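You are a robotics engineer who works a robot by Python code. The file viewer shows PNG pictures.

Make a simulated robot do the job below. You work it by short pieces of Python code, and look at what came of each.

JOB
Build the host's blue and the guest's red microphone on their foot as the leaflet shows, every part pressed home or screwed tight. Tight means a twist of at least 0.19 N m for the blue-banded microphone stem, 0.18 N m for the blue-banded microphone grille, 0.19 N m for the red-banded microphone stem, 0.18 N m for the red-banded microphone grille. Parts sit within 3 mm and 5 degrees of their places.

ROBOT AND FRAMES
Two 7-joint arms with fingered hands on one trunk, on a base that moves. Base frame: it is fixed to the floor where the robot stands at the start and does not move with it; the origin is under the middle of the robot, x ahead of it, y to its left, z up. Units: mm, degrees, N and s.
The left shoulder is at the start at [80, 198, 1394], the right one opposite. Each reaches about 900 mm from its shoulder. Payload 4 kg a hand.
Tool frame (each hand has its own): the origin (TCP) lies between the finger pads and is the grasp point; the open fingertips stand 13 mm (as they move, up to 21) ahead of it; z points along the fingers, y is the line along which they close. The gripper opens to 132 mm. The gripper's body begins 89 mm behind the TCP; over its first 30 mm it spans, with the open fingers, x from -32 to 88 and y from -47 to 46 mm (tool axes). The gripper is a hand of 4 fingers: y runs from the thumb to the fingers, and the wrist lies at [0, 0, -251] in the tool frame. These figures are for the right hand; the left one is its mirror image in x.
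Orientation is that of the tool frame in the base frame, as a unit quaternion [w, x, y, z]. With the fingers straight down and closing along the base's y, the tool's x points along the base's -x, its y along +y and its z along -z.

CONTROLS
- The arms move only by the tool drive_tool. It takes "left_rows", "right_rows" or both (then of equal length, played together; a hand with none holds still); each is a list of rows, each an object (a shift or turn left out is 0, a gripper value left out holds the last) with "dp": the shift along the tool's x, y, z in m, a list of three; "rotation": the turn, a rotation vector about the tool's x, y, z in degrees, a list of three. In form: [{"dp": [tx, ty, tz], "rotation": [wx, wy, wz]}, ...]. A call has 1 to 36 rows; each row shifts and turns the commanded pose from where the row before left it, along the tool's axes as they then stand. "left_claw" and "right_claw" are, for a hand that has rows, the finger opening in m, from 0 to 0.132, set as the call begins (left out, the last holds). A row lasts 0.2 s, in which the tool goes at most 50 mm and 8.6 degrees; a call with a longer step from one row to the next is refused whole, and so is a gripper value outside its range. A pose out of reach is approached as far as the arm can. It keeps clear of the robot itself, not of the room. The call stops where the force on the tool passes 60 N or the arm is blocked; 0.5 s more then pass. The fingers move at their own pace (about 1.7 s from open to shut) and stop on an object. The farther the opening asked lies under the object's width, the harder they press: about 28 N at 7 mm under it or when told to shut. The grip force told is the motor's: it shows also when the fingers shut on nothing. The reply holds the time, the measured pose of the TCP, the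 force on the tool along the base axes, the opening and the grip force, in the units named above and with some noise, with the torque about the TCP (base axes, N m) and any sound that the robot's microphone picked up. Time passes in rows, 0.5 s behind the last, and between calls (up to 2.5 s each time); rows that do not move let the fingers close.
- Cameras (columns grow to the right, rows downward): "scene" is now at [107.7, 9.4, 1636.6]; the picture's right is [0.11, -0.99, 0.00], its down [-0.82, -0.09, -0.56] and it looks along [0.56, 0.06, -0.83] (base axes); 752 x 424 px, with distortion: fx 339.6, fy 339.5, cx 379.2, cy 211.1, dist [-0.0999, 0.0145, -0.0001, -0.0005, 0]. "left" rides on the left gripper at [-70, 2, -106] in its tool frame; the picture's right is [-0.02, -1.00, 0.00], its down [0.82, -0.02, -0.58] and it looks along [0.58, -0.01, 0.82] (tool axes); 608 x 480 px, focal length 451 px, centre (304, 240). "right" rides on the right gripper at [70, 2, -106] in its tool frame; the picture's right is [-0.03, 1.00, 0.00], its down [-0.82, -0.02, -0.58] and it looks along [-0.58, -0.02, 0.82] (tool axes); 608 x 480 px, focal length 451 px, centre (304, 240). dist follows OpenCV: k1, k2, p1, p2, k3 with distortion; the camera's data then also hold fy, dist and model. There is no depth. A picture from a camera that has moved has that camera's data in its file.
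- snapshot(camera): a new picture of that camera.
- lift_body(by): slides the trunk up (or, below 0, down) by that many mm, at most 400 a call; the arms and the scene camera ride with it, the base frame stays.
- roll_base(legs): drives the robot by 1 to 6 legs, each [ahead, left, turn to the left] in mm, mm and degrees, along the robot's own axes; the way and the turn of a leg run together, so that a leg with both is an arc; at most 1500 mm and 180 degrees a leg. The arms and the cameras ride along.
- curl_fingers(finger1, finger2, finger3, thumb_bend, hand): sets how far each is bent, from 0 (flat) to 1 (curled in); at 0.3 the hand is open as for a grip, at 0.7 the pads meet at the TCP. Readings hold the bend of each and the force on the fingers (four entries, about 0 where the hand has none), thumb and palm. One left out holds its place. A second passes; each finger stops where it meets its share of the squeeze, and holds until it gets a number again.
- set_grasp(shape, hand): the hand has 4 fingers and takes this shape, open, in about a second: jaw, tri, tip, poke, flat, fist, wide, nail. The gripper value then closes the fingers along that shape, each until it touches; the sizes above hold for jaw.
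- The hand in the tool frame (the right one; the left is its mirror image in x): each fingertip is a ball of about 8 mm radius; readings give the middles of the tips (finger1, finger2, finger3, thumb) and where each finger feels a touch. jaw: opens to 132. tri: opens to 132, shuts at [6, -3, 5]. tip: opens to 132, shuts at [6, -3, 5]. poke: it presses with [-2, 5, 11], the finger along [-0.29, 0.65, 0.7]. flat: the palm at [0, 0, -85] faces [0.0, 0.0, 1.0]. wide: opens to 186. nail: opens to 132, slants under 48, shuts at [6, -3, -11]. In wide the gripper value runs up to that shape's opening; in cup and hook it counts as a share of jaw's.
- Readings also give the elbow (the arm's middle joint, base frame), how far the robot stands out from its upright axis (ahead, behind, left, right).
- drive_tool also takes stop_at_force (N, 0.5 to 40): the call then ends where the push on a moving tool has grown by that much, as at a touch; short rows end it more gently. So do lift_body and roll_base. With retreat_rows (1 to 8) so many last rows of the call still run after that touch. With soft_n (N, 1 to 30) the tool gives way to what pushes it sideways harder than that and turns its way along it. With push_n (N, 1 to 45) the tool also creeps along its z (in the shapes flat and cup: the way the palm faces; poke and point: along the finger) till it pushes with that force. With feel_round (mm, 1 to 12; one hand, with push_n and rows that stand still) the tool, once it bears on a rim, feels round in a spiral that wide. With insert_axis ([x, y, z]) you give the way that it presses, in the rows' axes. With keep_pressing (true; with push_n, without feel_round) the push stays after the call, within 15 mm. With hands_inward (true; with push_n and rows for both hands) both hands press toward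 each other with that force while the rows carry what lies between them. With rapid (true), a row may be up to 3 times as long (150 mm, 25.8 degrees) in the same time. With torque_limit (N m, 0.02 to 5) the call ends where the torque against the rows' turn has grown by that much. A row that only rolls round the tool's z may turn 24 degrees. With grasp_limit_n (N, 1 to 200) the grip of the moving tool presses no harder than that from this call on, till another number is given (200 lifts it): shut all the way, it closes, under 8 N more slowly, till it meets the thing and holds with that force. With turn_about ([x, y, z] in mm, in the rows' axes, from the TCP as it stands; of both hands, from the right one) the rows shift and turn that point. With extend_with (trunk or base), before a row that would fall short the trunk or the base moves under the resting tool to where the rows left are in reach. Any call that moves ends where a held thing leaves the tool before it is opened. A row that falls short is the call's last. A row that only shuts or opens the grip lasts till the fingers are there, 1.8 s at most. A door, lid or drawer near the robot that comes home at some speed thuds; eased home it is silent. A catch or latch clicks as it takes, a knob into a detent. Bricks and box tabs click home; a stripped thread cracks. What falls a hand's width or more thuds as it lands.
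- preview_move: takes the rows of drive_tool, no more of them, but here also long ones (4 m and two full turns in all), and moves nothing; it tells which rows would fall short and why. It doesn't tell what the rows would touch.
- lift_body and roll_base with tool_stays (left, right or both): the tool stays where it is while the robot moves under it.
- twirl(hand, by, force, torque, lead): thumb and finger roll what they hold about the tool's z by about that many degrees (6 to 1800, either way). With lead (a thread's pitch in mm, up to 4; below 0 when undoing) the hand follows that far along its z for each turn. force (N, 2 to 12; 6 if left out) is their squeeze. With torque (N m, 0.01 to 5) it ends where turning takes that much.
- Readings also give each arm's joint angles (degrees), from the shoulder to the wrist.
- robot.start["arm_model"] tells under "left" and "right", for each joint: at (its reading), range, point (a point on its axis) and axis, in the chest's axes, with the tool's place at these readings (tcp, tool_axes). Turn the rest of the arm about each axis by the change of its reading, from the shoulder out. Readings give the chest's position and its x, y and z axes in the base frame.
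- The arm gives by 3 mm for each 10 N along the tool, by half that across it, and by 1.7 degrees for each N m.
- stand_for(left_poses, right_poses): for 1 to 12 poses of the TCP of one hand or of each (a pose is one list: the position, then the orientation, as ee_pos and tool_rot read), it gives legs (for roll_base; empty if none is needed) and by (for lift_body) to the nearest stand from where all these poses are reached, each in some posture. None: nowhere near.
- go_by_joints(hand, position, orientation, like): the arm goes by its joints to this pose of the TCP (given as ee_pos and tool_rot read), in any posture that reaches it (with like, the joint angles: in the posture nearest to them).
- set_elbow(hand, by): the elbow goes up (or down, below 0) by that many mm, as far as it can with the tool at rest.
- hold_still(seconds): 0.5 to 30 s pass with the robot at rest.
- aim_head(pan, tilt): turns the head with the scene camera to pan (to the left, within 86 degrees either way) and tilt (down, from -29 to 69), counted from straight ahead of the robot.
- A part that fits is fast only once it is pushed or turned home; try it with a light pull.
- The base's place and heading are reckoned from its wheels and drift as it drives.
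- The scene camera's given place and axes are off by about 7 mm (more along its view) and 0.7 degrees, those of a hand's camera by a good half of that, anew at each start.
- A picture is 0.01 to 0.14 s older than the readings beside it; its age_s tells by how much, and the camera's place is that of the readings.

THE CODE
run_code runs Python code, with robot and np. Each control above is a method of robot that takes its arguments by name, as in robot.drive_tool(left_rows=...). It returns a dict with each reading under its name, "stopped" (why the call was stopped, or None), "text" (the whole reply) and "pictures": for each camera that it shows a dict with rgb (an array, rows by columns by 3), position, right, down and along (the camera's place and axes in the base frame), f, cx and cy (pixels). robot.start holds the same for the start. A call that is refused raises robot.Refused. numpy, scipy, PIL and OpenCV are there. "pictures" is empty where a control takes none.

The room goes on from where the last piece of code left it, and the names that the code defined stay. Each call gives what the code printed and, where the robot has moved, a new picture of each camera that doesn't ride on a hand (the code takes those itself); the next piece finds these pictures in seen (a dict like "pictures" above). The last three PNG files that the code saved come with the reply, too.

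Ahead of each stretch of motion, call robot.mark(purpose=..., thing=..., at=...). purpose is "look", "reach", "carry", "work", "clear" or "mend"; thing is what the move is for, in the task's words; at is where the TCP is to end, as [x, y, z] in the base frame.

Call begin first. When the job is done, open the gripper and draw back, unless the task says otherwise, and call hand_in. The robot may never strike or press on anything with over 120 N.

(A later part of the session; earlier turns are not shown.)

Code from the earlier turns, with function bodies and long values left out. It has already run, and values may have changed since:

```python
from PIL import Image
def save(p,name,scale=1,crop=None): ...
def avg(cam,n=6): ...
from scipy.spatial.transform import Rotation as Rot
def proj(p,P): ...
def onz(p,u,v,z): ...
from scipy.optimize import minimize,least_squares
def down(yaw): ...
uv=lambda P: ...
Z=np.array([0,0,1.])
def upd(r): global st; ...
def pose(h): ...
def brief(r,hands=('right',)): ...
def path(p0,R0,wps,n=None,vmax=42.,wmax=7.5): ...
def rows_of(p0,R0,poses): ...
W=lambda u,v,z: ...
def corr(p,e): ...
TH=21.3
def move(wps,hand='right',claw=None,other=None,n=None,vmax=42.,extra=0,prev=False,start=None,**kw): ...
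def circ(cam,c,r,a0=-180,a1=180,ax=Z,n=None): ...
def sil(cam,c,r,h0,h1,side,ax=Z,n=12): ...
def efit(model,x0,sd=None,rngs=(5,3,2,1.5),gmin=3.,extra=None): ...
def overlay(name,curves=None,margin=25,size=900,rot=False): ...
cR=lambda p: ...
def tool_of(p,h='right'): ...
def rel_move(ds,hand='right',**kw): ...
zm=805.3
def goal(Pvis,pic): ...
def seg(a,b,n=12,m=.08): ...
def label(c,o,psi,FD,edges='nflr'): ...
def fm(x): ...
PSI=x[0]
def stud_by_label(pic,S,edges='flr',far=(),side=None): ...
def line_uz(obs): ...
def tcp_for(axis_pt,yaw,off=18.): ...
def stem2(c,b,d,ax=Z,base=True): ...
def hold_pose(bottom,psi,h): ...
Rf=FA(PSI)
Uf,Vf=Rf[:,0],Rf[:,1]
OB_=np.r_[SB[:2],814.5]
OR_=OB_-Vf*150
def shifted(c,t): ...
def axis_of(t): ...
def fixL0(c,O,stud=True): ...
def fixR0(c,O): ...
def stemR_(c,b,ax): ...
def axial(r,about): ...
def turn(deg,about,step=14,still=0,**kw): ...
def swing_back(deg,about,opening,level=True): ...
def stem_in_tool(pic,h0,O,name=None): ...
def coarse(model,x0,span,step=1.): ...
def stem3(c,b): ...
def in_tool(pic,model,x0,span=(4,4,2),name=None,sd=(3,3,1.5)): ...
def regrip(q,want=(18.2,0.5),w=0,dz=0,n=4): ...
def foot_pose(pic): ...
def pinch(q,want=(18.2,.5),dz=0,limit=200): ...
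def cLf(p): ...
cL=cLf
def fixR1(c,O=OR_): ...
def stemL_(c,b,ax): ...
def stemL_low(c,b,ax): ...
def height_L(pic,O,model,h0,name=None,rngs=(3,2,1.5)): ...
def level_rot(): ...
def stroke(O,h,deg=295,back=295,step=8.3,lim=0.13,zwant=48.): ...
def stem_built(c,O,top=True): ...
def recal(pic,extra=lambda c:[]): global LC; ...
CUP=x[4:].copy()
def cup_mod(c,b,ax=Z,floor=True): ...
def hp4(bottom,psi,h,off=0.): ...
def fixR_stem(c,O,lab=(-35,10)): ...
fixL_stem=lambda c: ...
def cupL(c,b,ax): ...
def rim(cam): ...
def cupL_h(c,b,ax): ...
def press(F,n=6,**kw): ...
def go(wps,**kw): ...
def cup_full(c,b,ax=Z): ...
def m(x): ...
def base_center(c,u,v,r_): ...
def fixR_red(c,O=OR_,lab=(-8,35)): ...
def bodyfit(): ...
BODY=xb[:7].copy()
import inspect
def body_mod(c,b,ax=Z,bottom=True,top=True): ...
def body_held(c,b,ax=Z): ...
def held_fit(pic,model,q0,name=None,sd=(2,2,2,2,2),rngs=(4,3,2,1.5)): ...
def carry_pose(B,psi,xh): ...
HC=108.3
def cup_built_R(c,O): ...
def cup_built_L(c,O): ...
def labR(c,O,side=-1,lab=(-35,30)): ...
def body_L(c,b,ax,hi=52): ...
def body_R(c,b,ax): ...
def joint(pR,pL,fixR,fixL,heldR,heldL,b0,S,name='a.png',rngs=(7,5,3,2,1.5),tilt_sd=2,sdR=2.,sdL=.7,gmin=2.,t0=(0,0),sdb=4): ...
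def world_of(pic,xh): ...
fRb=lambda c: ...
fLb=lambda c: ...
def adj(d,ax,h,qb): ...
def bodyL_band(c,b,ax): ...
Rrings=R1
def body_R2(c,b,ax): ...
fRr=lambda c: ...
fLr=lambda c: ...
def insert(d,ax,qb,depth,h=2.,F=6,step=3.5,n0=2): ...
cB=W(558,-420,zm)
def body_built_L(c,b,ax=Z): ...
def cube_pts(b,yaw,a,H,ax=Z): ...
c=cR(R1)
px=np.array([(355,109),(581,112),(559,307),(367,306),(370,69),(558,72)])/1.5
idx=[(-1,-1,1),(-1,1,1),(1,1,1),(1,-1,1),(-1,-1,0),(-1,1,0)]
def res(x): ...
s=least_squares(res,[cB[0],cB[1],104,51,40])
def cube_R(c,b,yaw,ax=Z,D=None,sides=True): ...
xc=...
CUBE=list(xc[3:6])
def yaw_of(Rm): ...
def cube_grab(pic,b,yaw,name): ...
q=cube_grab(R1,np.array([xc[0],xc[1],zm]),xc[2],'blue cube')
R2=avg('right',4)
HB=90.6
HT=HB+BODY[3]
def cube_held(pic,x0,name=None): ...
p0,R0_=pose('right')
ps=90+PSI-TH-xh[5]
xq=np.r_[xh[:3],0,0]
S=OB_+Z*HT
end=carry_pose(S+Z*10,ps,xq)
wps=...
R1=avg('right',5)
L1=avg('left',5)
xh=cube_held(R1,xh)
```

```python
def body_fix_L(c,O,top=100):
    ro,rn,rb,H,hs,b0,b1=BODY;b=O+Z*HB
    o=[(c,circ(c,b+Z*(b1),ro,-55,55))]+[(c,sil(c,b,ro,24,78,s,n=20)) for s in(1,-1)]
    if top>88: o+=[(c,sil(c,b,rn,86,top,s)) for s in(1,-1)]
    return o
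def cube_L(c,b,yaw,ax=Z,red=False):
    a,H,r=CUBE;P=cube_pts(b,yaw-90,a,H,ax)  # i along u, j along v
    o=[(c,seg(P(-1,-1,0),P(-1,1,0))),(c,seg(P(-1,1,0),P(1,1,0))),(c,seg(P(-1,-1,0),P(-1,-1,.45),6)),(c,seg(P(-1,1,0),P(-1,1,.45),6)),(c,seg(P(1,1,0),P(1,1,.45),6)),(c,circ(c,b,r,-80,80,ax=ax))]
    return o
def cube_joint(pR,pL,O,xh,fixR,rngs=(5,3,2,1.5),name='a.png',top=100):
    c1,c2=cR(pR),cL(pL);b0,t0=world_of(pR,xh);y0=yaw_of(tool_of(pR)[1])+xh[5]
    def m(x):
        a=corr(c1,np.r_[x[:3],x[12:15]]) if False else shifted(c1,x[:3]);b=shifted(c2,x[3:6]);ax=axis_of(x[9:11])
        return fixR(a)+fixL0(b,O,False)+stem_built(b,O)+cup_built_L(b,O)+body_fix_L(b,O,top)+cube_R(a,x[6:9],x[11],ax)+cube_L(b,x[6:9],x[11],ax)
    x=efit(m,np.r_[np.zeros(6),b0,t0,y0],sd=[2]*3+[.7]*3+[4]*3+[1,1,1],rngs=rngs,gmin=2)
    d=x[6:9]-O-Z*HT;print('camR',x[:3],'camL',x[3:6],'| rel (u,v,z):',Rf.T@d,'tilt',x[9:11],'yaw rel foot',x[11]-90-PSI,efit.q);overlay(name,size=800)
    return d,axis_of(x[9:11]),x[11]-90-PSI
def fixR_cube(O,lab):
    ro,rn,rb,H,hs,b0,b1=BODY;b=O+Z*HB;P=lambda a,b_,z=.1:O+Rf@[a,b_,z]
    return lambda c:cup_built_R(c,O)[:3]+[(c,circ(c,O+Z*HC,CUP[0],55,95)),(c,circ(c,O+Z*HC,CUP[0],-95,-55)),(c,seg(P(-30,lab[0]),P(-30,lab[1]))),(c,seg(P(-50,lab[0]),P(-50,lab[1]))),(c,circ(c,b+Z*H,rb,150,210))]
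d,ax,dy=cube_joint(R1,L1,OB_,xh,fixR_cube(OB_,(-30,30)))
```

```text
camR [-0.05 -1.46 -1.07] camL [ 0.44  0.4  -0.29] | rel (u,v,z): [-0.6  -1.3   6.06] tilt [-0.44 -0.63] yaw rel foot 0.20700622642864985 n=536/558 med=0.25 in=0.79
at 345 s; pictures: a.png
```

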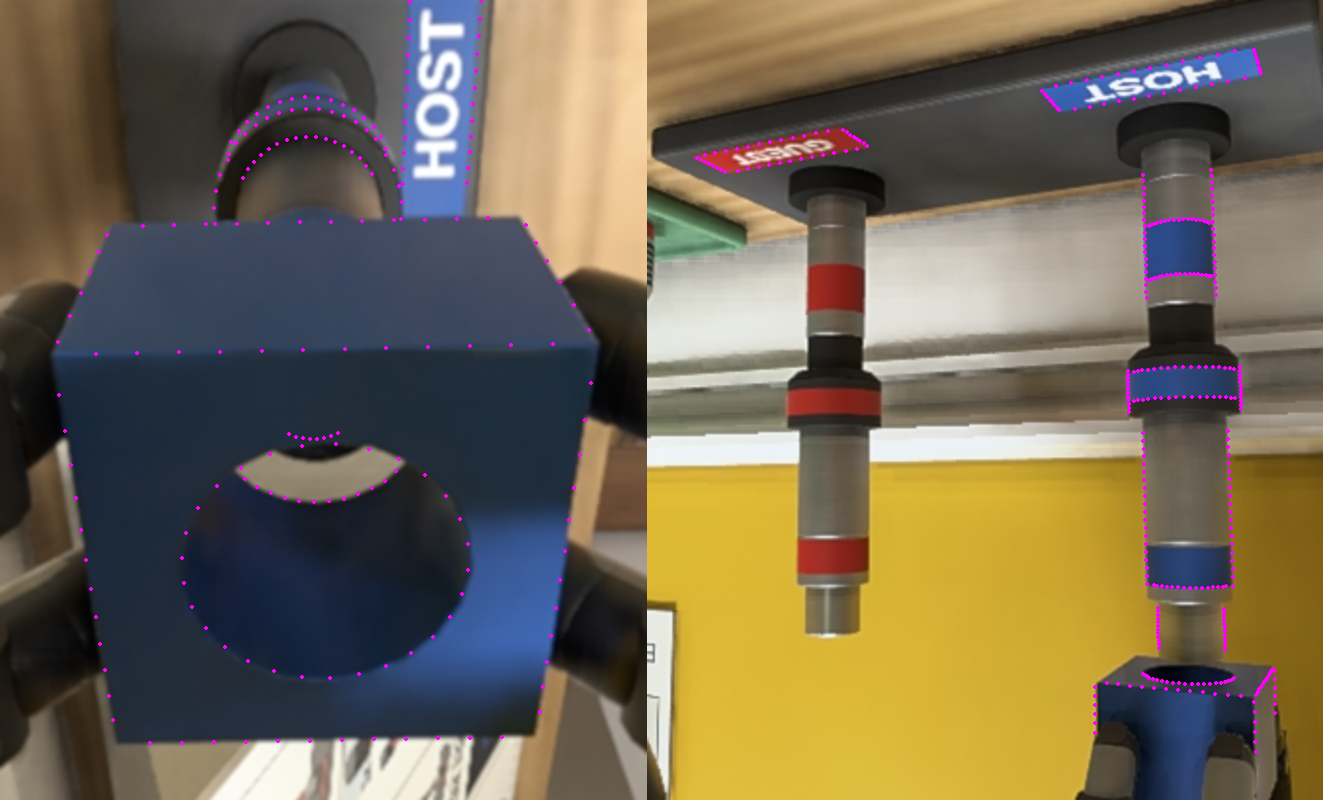

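```python
e=adj(d,ax,-16,xh[:3]);e=(e[0],Rot.from_euler('z',-dy,degrees=True).as_matrix()@e[1])
robot.mark(purpose='carry',thing='blue cube',at=list(e[0]))
move([(e[0]+Z*17,e[1]),e],n=5,extra=2)
R1=avg('right',5);L1=avg('left',5)
def fixR_cube2(O,lab):
    ro,rn,rb,H,hs,b0,b1=BODY;b=O+Z*HB;P=lambda a,b_,z=.1:O+Rf@[a,b_,z]
    return lambda c:cup_built_R(c,O)[:3]+[(c,circ(c,O+Z*HC,CUP[0],55,85)),(c,circ(c,O+Z*HC,CUP[0],-85,-55)),(c,seg(P(-30,lab[0]),P(-30,lab[1]))),(c,seg(P(-50,lab[0]),P(-50,lab[1]))),(c,circ(c,b+Z*H,rn,110,250))]
def cube_R(c,b,yaw,ax=Z,D=None,sides=True):
    a,H,r=D if D is not None else CUBE;P=cube_pts(b,yaw,a,H,ax)
    o=[(c,seg(P(-1,-1,1),P(-1,1,1))),(c,seg(P(1,-1,1),P(1,1,1))),(c,seg(P(-1,-1,0),P(-1,1,0))),(c,circ(c,b+ax*H,r,ax=ax,n=30))]
    if sides: o+=[(c,seg(P(-1,j,1),P(1,j,1))) for j in(1,-1)]+[(c,seg(P(-1,j,0),P(-1,j,1),6)) for j in(1,-1)]
    return o
d,ax,dy=cube_joint(R1,L1,OB_,xh,fixR_cube2(OB_,(-30,30)),top=80);save(R1,'b.png',3,crop=(180,0,450,330))
```

```text
t=346.2 stop=None
 right p=[ 677.1  512.3 1020.6] z=[  -0.    -1.4 -100. ] yaw=111.0 F=[-0.3, -0.8, -0.2] T=[0.0, 0.02, 0.02] w=46.0 g=28.2 q=[-8, 34, 39, 31, 131, 132, -16]
  right joints allow a turn about the tool's z of: [200.0, -160.0]
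camR [ 1.04 -0.32 -0.53] camL [ 0.66  0.5  -0.39] | rel (u,v,z): [  1.24  -0.35 -15.11] tilt [-0.64  0.42] yaw rel foot 0.08387513319708617 n=519/534 med=0.27 in=0.80
at 346 s; pictures: scene, a.png, b.png
```

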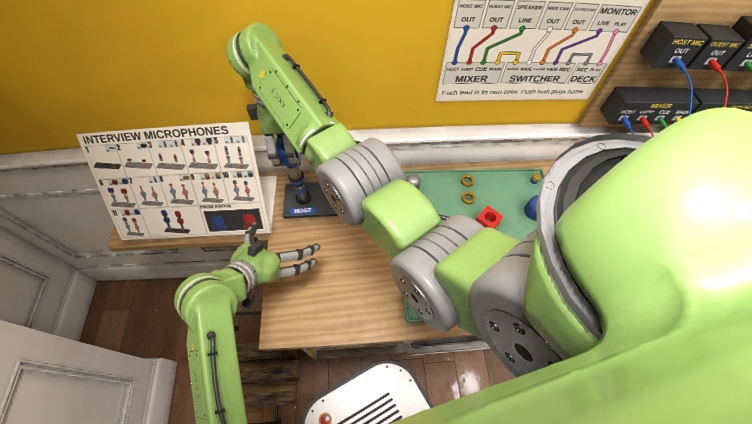

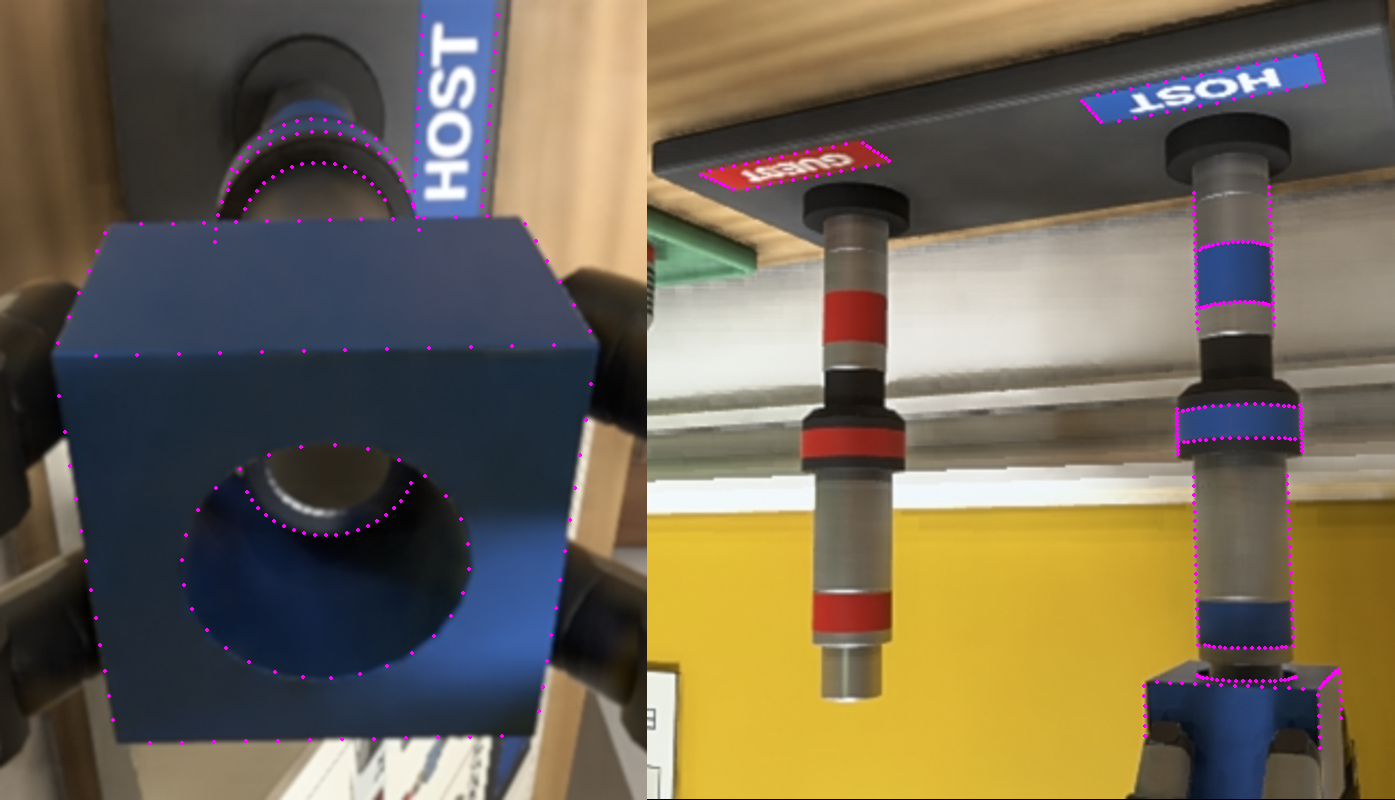

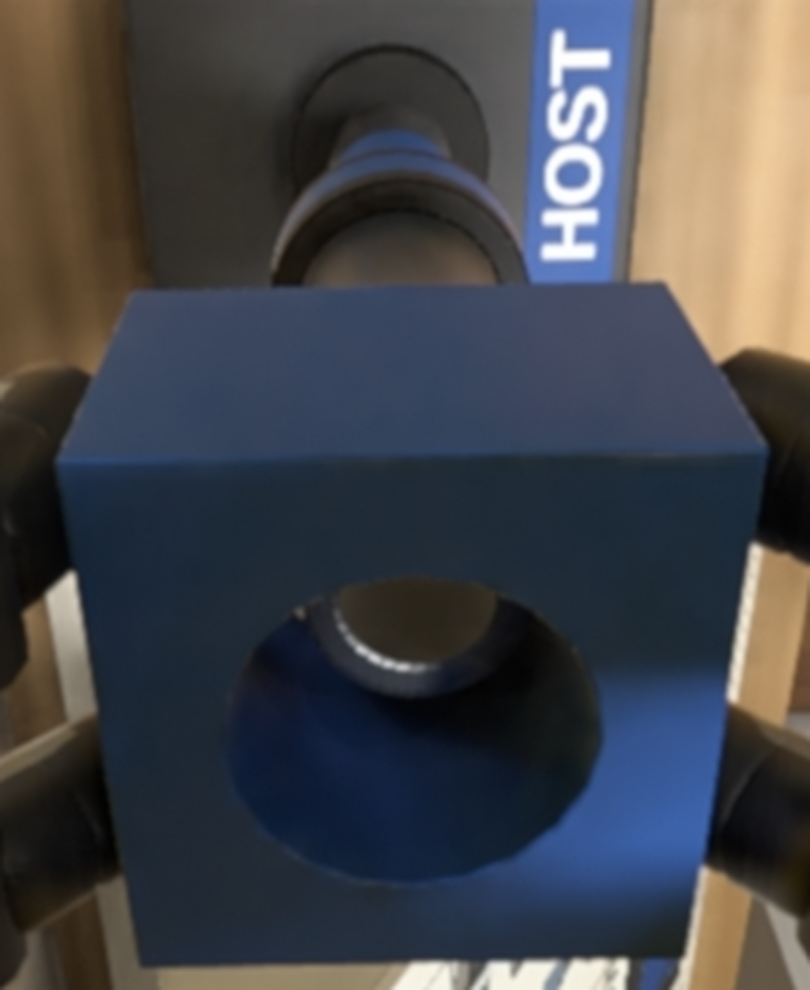

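```python
def slide(d,ax,qb,h,depth,F=6,step=5,soft=2):
    e=adj(d,ax,h,qb);p0,R0_=pose('right');ps=path(p0,R0_,[e],n=2)
    n=int(np.ceil(depth/step));ps+=[(e[0]-Z*depth*(i+1)/n,e[1]) for i in range(n)]
    kw={'soft_n':soft} if soft else {}
    r=upd(robot.drive_tool(right_rows=rows_of(p0,R0_,ps),stop_at_force=F,**kw));brief(r);print('went down',p0[2]-r['right_ee_pos'][2],'from',d[2]);return r
robot.mark(purpose='carry',thing='blue cube',at=list(pose('right')[0]-Z*70))
r=slide(d*[.85,.85,1],axis_of([-.1,.55]),xh[:3],-17,76,soft=None)
L1=avg('left',4);R1=avg('right',3);save(R1,'b.png',1.5);Image.fromarray(L1['rgb']).rotate(180).crop((120,40,460,420)).resize((1020,1140),Image.LANCZOS).save('a.png')
```

```text
t=350.5 stop=stopped in row 18 (right hand): the force on the tool changed by as much as was asked; the commanded pose now lies on the row's line, as far along as the tool got
 right p=[676.6 511.3 950.1] z=[  -0.6   -0.5 -100. ] yaw=110.9 F=[0.1, -0.1, 0.1] T=[0.03, -0.04, -0.01] w=46.3 g=27.7 q=[-7, 35, 28, 34, 139, 120, -8]
  right joints allow a turn about the tool's z of: [180.0, -170.0] | stopped in row 18 (right hand): the force on the tool changed by as much as was asked; the commanded pose now lies on the row's line, as far along as the tool got
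went down 70.5 from -15.111021874287815
at 351 s; pictures: scene, b.png, a.png
```

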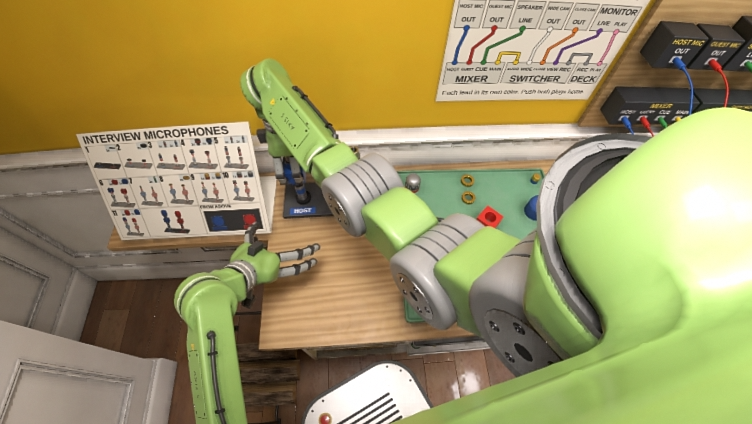

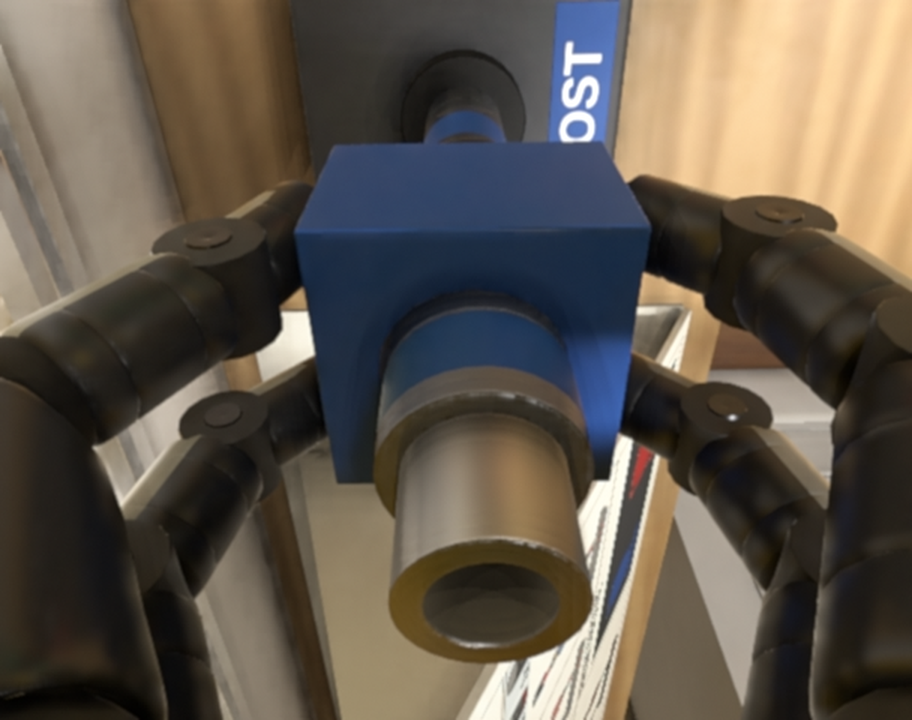

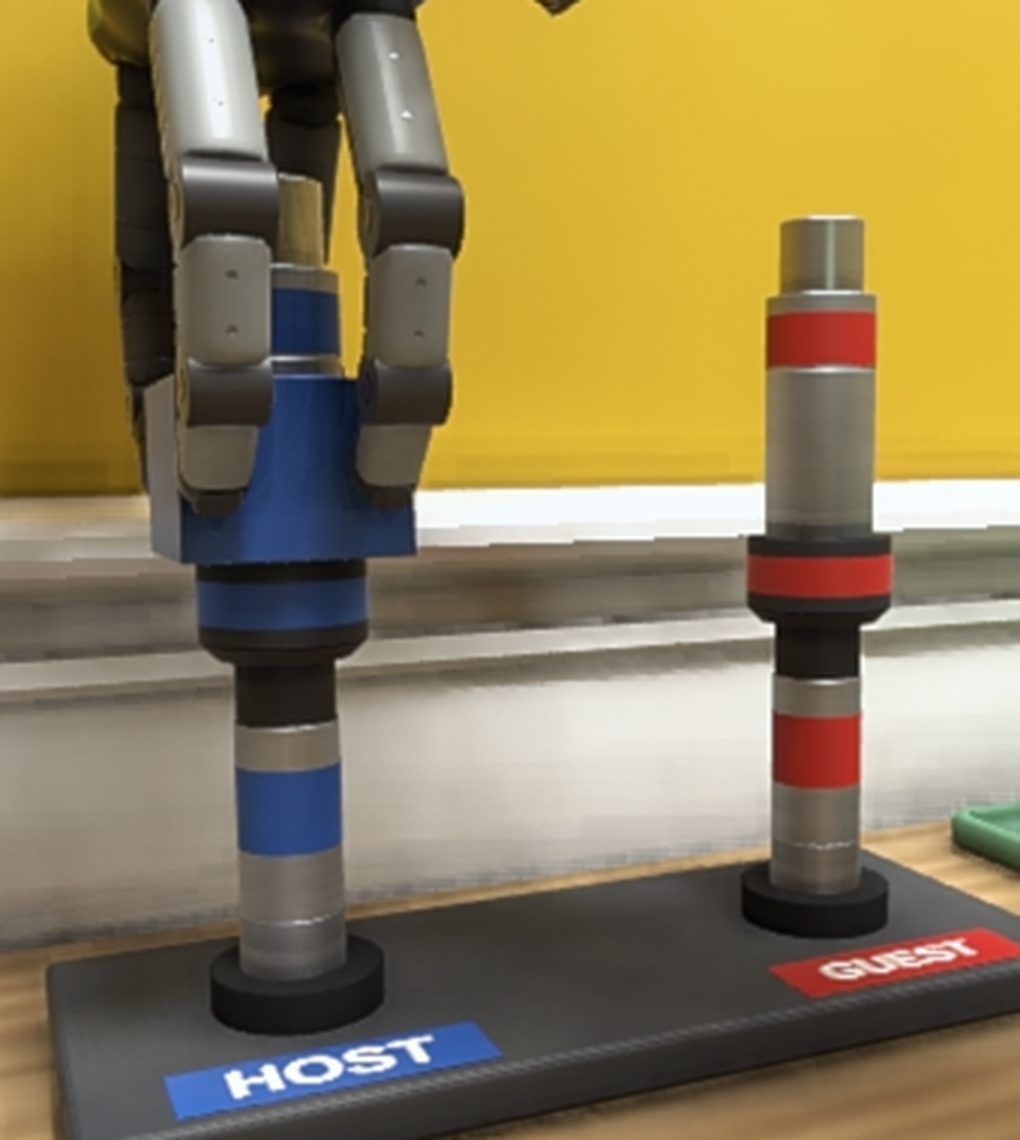

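```python
robot.mark(purpose='work',thing='blue cube',at=list(pose('right')[0]))
def cube_seat(pL,O,name=None,dyaw=0):
    c0=cLf(pL)
    def m(x):
        c=shifted(c0,x[2:5]);a,H,r=CUBE;P=cube_pts(O+Z*x[0]+Vf*x[5],PSI+x[1],a,H)
        return fixL0(c,O,False)+stem_built(c,O)+cup_built_L(c,O)[:2]+[(c,seg(P(-1,-1,0),P(-1,1,0))),(c,seg(P(-1,1,0),P(1,1,0))),(c,seg(P(-1,-1,0),P(-1,-1,.4),6)),(c,seg(P(-1,1,0),P(-1,1,.4),6)),(c,seg(P(1,1,0),P(1,1,.4),6))]
    x=efit(m,[HC,dyaw,0,0,0,0],sd=[3,3,.7,.7,.7,.5],rngs=(4,3,2,1.5),gmin=2);print('cube bottom %.2f yaw %.2f'%(x[0],x[1]),x[2:],efit.q)
    if name: overlay(name)
cube_seat(L1,OB_)
r=press(17,n=5,soft_n=2)
L1=avg('left',4);cube_seat(L1,OB_,'a.png')
```

```text
cube bottom 109.18 yaw -0.07 [ 0.55  1.01 -0.64  0.74] n=225/230 med=0.12 in=0.97
t=351.8 stop=None
 right p=[676.8 511.6 948.9] z=[   0.   -0. -100.] yaw=111.0 F=[-1.4, -1.4, 15.7] T=[-0.05, -0.06, 0.01] w=46.3 g=27.4 q=[-7, 36, 27, 33, 140, 119, -8]
  right joints allow a turn about the tool's z of: [180.0, -170.0]
  mean [-1.09, -1.65, 12.97]
cube bottom 108.79 yaw -0.09 [-0.67 -0.09  0.42  0.44] n=225/230 med=0.12 in=0.99
at 352 s; pictures: scene, a.png
```

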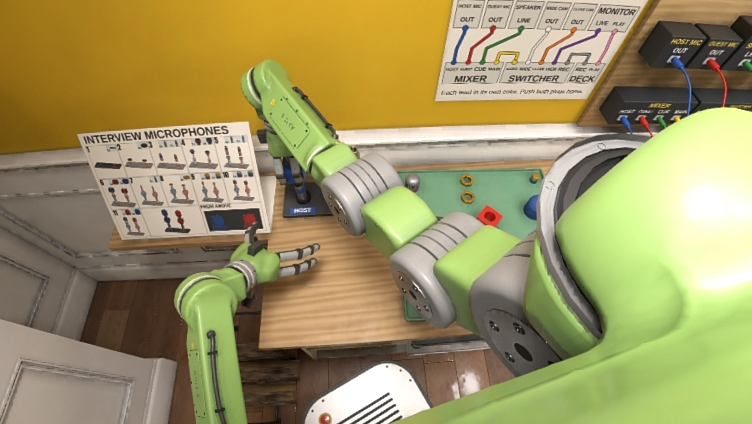

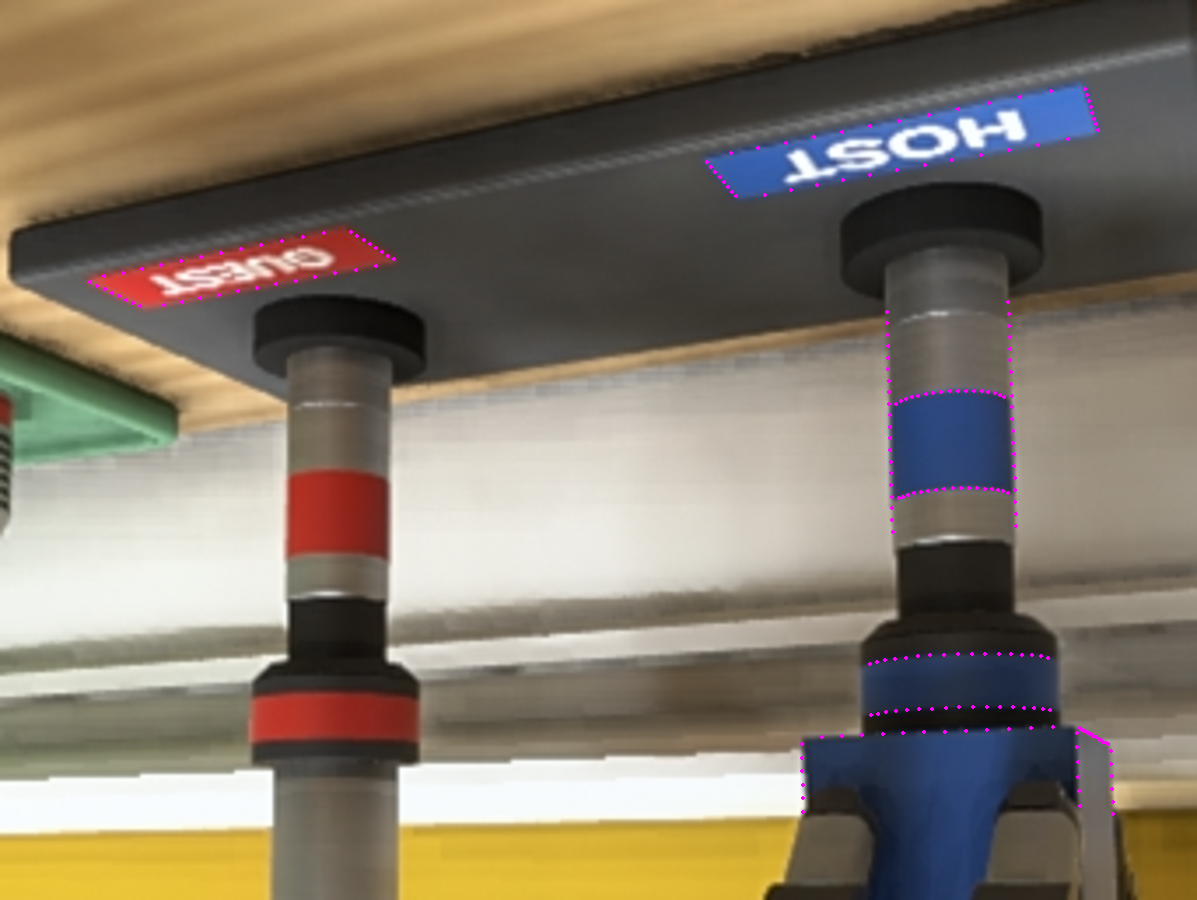

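```python
c=cR(Rrings);A,B=[onz(c,*(np.array(p)/1.5),zm+39.2) if len(inspect.signature(onz).parameters)==4 else onz(c,np.array(p)/1.5,zm+39.2) for p in((85,22),(281,62))]
print(uv(A),uv(B),np.linalg.norm(A-B),np.degrees(np.arctan2(*(uv(A)-uv(B))[1::-1])))
e_=(A-B)/np.linalg.norm(A-B);n_=np.cross(e_,Z);n_*=np.sign((np.array(c['position'])-A)@n_)
cRd=(A+B)/2+n_*25.9;cRd[2]=zm;print(uv(cRd))
```

```text
[ 737.64 -269.01  844.5 ] [ 702.93 -231.16  844.5 ] 51.35810614630295 -47.47878480997911
[ 701.2  -267.59  805.3 ]
at 352 s; pictures: none, as the robot has not moved
```

```python
robot.mark(purpose='clear',thing='blue cube',at=list(pose('right')[0]+Z*88))
r=rel_move([Z*3]*3+[Z*0],claw=68)
p0,R0_=pose('right')
e=hp4(cRd,42.5,90)
robot.mark(purpose='reach',thing='red cube',at=list(e[0]))
go([(p0+Z*45,R0_),(p0+Z*88,R0_),(W(765,130,1045),down(TH+80)),(W(715,-130,985),down(TH+55)),e],extra=2)
R1=avg('right',4);save(R1,'b.png',1.5);c=cR(R1)
f=lambda x:cube_R(c,x[:3],x[3])
x=coarse(f,np.r_[cRd,TH+42.5],(5,5,2,3));x=efit(f,x,sd=[3,3,1.5,3],rngs=(3,2,1.5),gmin=2);print(x,efit.q);overlay('a.png',size=600)
cube_seat(avg('left',4),OB_)
```

```text
t=353.1 stop=None
 right p=[674.4 510.8 949.3] z=[  -0.6   -0.5 -100. ] yaw=111.0 F=[0.6, 0.1, 0.5] T=[0.02, -0.02, 0.02] w=68.6 g=0.0 q=[-7, 35, 28, 34, 139, 120, -8]
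  right joints allow a turn about the tool's z of: [180.0, -170.0]
t=357.8 stop=None
 right p=[749.4   5.5 894.6] z=[  -0.3   -0.2 -100. ] yaw=63.5 F=[0.2, 0.7, 0.3] T=[0.02, 0.04, -0.01] w=68.6 g=0.0 q=[53, -13, 59, 54, 136, 125, -24]
  right joints allow a turn about the tool's z of: [210.0, -160.0]
[751.66   2.79 804.68  63.81] n=102/102 med=0.21 in=0.89
cube bottom 108.80 yaw -0.34 [ 0.77 -0.2  -0.34 -0.14] n=225/230 med=0.13 in=0.99
at 358 s; pictures: scene, b.png, a.png
```

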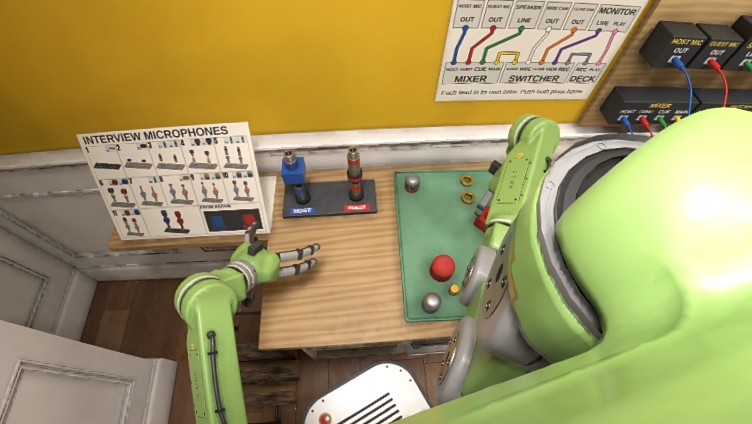

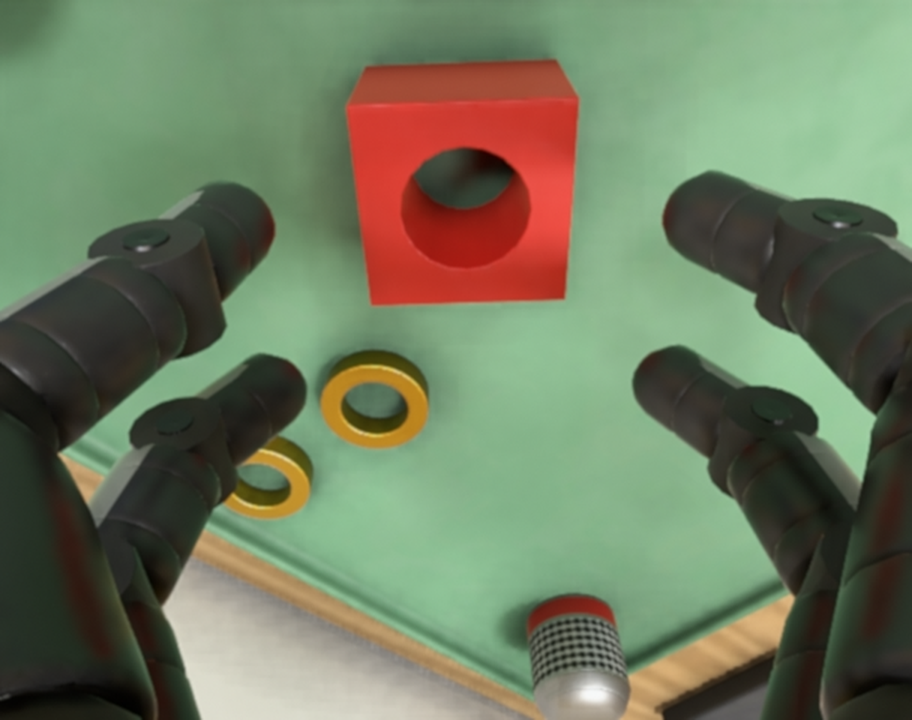

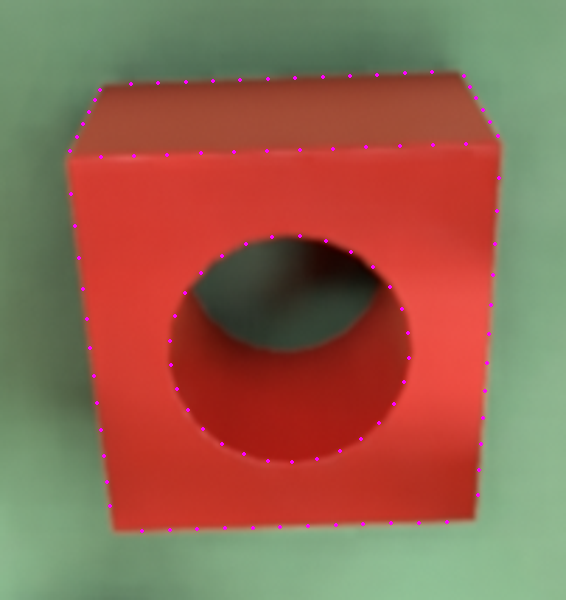

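```python
Rrings2=R1
q=cube_grab(R1,x[:3],x[3],'red cube')
r=pinch(q,want=(0,.3))
R2=avg('right',4)
xh=cube_held(R2,[0,.8,q[2]+22,0,0,0])
assert r['right_width']>40
p0,R0_=pose('right');ps=90+PSI-TH-xh[5]
xq=np.r_[xh[:3],0,0]
S=OR_+Z*HT
end=carry_pose(S+Z*11,ps,xq)
robot.mark(purpose='carry',thing='red cube',at=list(end[0]))
wps=[(p0+Z*25,R0_),carry_pose(W(715,-215,900),52,xq),carry_pose(W(765,-50,1010),78,xq),carry_pose(S+Z*28-Vf*20-Uf*8,ps,xq),end]
r=go(wps,extra=3)
R1=avg('right',5);L1=avg('left',5);save(R1,'b.png',1.5)
def fixR_cube1(O,lab):
    ro,rn,rb,H,hs,b0,b1=BODY;b=O+Z*HB;P=lambda a,b_,z=.1:O+Rf@[a,b_,z]
    return lambda c:cup_built_R(c,O)[:3]+[(c,circ(c,O+Z*HC,CUP[0],55,95)),(c,circ(c,O+Z*HC,CUP[0],-95,-55)),(c,seg(P(-30,lab[0]),P(-30,lab[1]))),(c,seg(P(-50,lab[0]),P(-50,lab[1])))]
d,ax,dy=cube_joint(R1,L1,OR_,xh,fixR_cube1(OR_,(-30,30)))
```

```text
t=359.1 stop=None
 right p=[749.5   5.3 830.4] z=[   0.3    0.2 -100. ] yaw=63.9 F=[-0.8, 0.8, 0.5] T=[0.0, -0.02, 0.01] w=68.6 g=0.0 q=[53, -9, 48, 53, 144, 112, -17]
  right joints allow a turn about the tool's z of: [190.0, -160.0]
in tool [ 0.51 -0.25  4.03] yaw in tool -0.06360209522442517 n=90/90 med=0.27 in=0.80
t=361.3 stop=None
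 right p=[750.    4.8 830.4] z=[   0.4    0.  -100. ] yaw=63.9 F=[0.1, 0.1, -0.1] T=[0.03, 0.02, 0.05] w=45.6 g=28.0 q=[53, -9, 48, 53, 144, 112, -17]
  right joints allow a turn about the tool's z of: [190.0, -160.0]
  ff [25.3, 26.0, 25.3, 0.0, 26.1, 0.1] [[18.7, 31.4, 5.3], [-18.3, 30.5, 5.3], [-18.1, -29.8, 4.6], [18.9, -29.5, 4.5]]
cube in tool [ 0.33  0.48 24.86  0.4   0.08 -0.63] n=102/102 med=0.20 in=0.75
t=364.6 stop=None
 right p=[ 729.6  370.5 1045.4] z=[  -0.3    0.2 -100. ] yaw=111.1 F=[0.1, -0.1, -0.4] T=[-0.01, -0.01, 0.01] w=45.6 g=27.6 q=[7, 12, 65, 35, 122, 146, -41]
  right joints allow a turn about the tool's z of: [220.0, -140.0]
camR [ 0.75 -0.96  0.1 ] camL [-0.3  -0.11 -0.03] | rel (u,v,z): [ 0.69 -1.09 11.89] tilt [-0.23 -0.56] yaw rel foot -0.3996772571748828 n=528/538 med=0.26 in=0.78
at 365 s; pictures: scene, b.png, a.png
```

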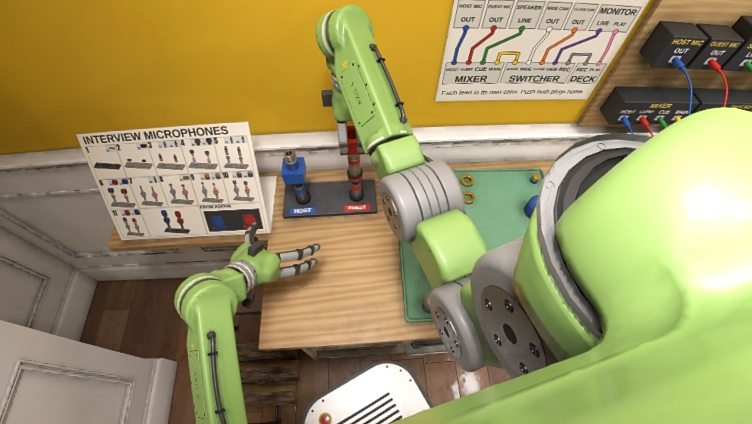

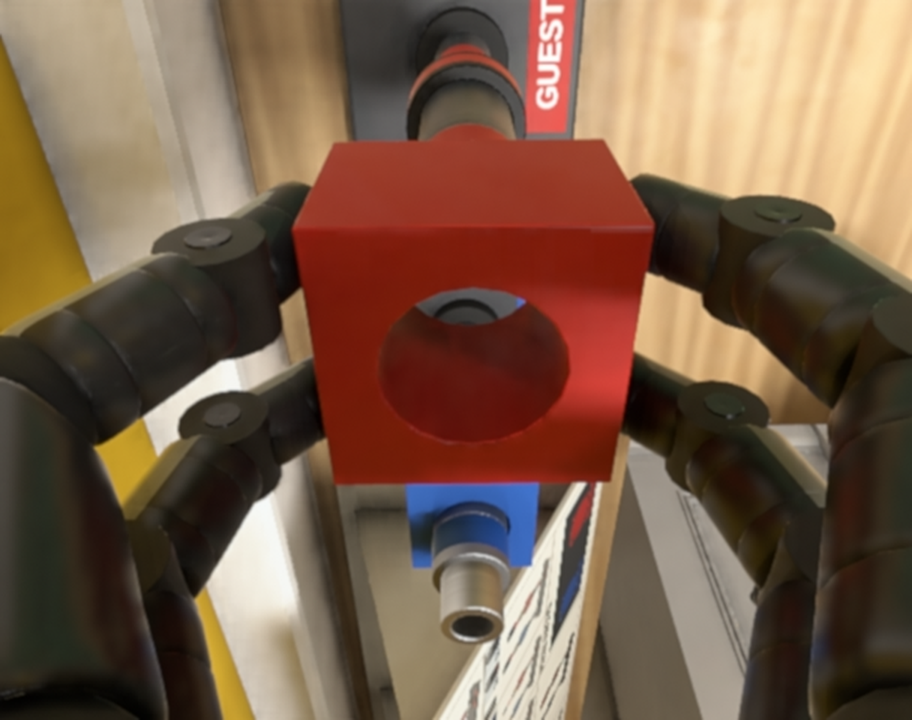

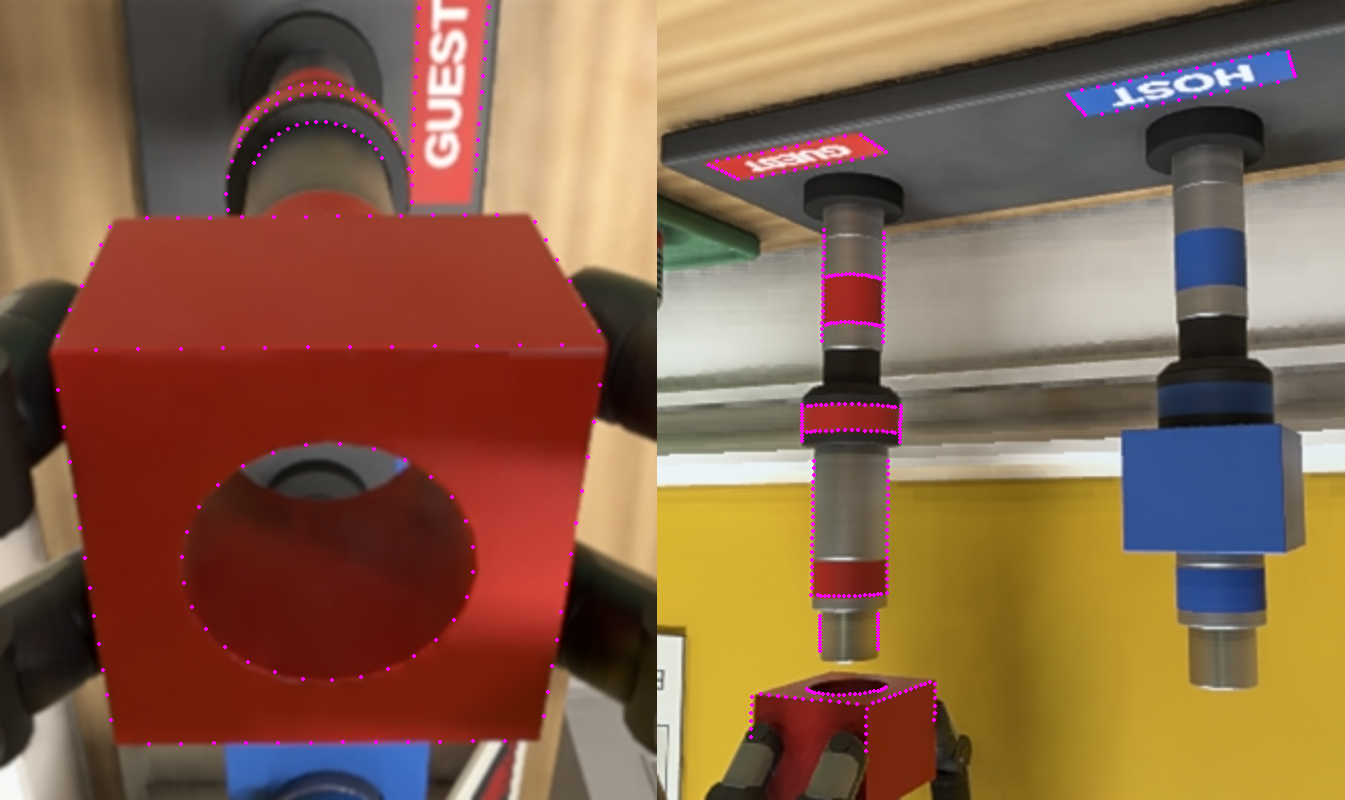

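```python
e=adj(d,axis_of([0,-.2]),-16,xh[:3]);e=(e[0],Rot.from_euler('z',-dy,degrees=True).as_matrix()@e[1])
robot.mark(purpose='carry',thing='red cube',at=list(e[0]))
move([(e[0]+Z*17,e[1]),e],n=5,extra=2)
R1=avg('right',5);L1=avg('left',5)
d,ax,dy=cube_joint(R1,L1,OR_,xh,fixR_cube2(OR_,(-30,30)),top=80)
```

```text
t=366.3 stop=None
 right p=[ 728.2  371.7 1016.3] z=[  -0.4    0.1 -100. ] yaw=111.6 F=[0.1, 0.4, 0.0] T=[-0.03, 0.0, -0.02] w=45.6 g=28.2 q=[7, 11, 62, 36, 126, 140, -36]
  right joints allow a turn about the tool's z of: [220.0, -150.0]
camR [-0.49 -0.26 -0.56] camL [ 0.14  0.07 -0.23] | rel (u,v,z): [ -0.08  -0.54 -16.92] tilt [-0.11 -0.12] yaw rel foot -0.01572861771304801 n=521/534 med=0.24 in=0.81
at 366 s; pictures: scene, a.png
```

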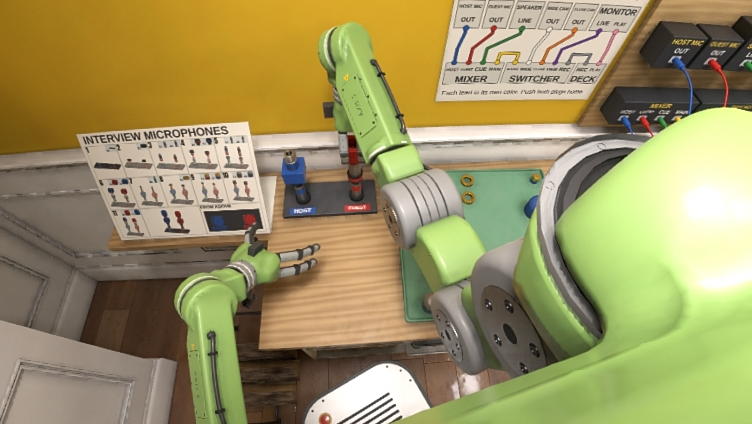

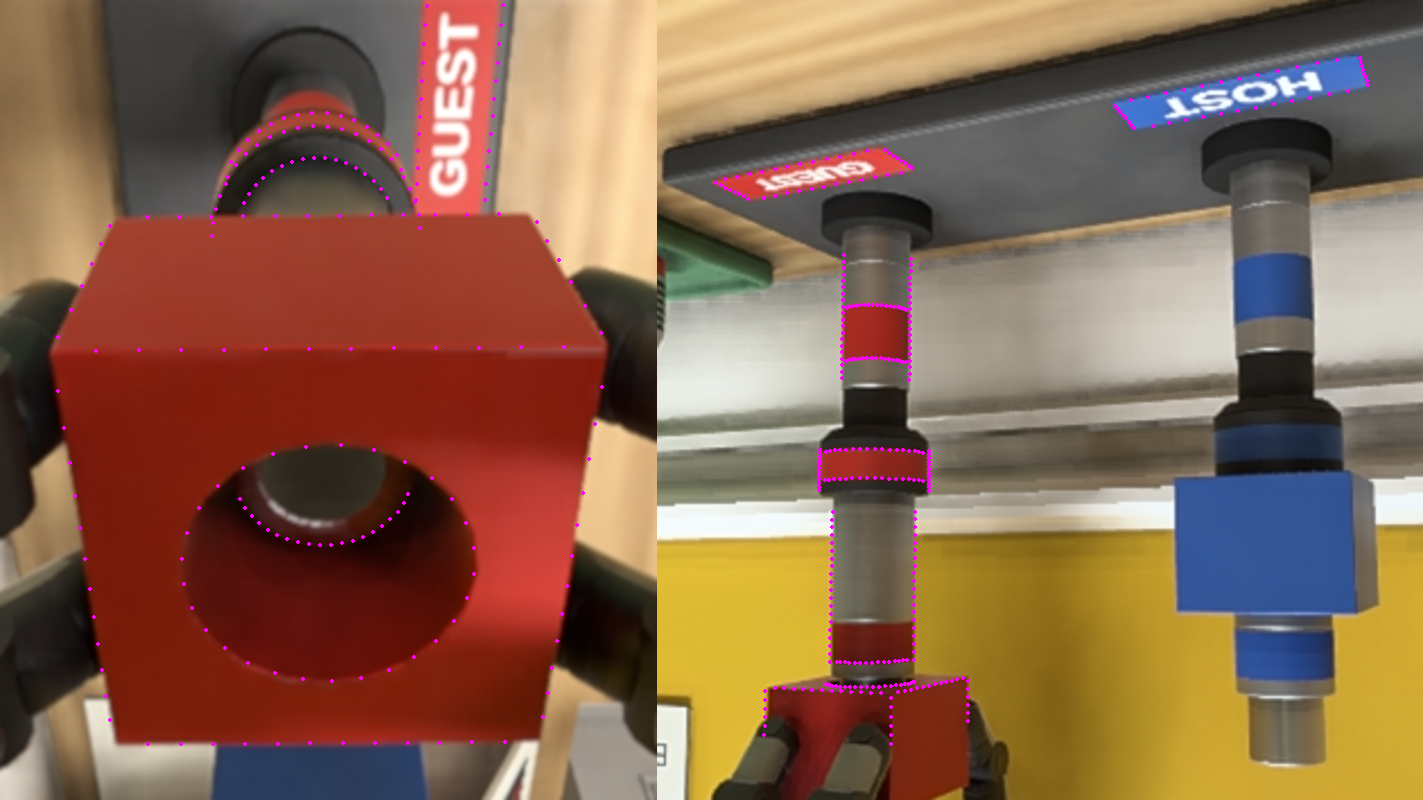

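```python
robot.mark(purpose='carry',thing='red cube',at=list(pose('right')[0]-Z*68))
r=slide(d*[.7,.7,1],Z,xh[:3],-18.5,73,soft=None)
L1=avg('left',4);cube_seat(L1,OR_)
if 64<1016.3-r['right_ee_pos'][2]<72:
    robot.mark(purpose='work',thing='red cube',at=list(pose('right')[0]))
    r=press(16,n=4,soft_n=2)
    L1=avg('left',4);cube_seat(L1,OR_,'a.png')
```

```text
t=370.4 stop=stopped in row 17 (right hand): the force on the tool changed by as much as was asked; the commanded pose now lies on the row's line, as far along as the tool got
 right p=[729.1 373.8 948.2] z=[  -0.4    0.1 -100. ] yaw=111.6 F=[-0.2, 0.2, 1.0] T=[-0.03, -0.03, 0.01] w=45.7 g=28.1 q=[7, 11, 50, 41, 134, 128, -28]
  right joints allow a turn about the tool's z of: [210.0, -150.0] | stopped in row 17 (right hand): the force on the tool changed by as much as was asked; the commanded pose now lies on the row's line, as far along as the tool got
went down 68.09999999999991 from -16.924867886439586
cube bottom 108.89 yaw -0.09 [ 0.64  0.76 -0.59  1.45] n=223/230 med=0.14 in=0.98
t=371.4 stop=None
 right p=[728.4 373.2 946.8] z=[   0.2    0.3 -100. ] yaw=111.5 F=[-2.7, -1.5, 15.9] T=[-0.11, 0.08, 0.02] w=46.0 g=28.0 q=[7, 12, 49, 41, 135, 127, -28]
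  right joints allow a turn about the tool's z of: [210.0, -150.0]
  mean [-1.83, -0.21, 11.66]
cube bottom 108.79 yaw -0.25 [-1.27  0.    0.61  0.72] n=223/230 med=0.14 in=0.97
at 371 s; pictures: scene, a.png
```

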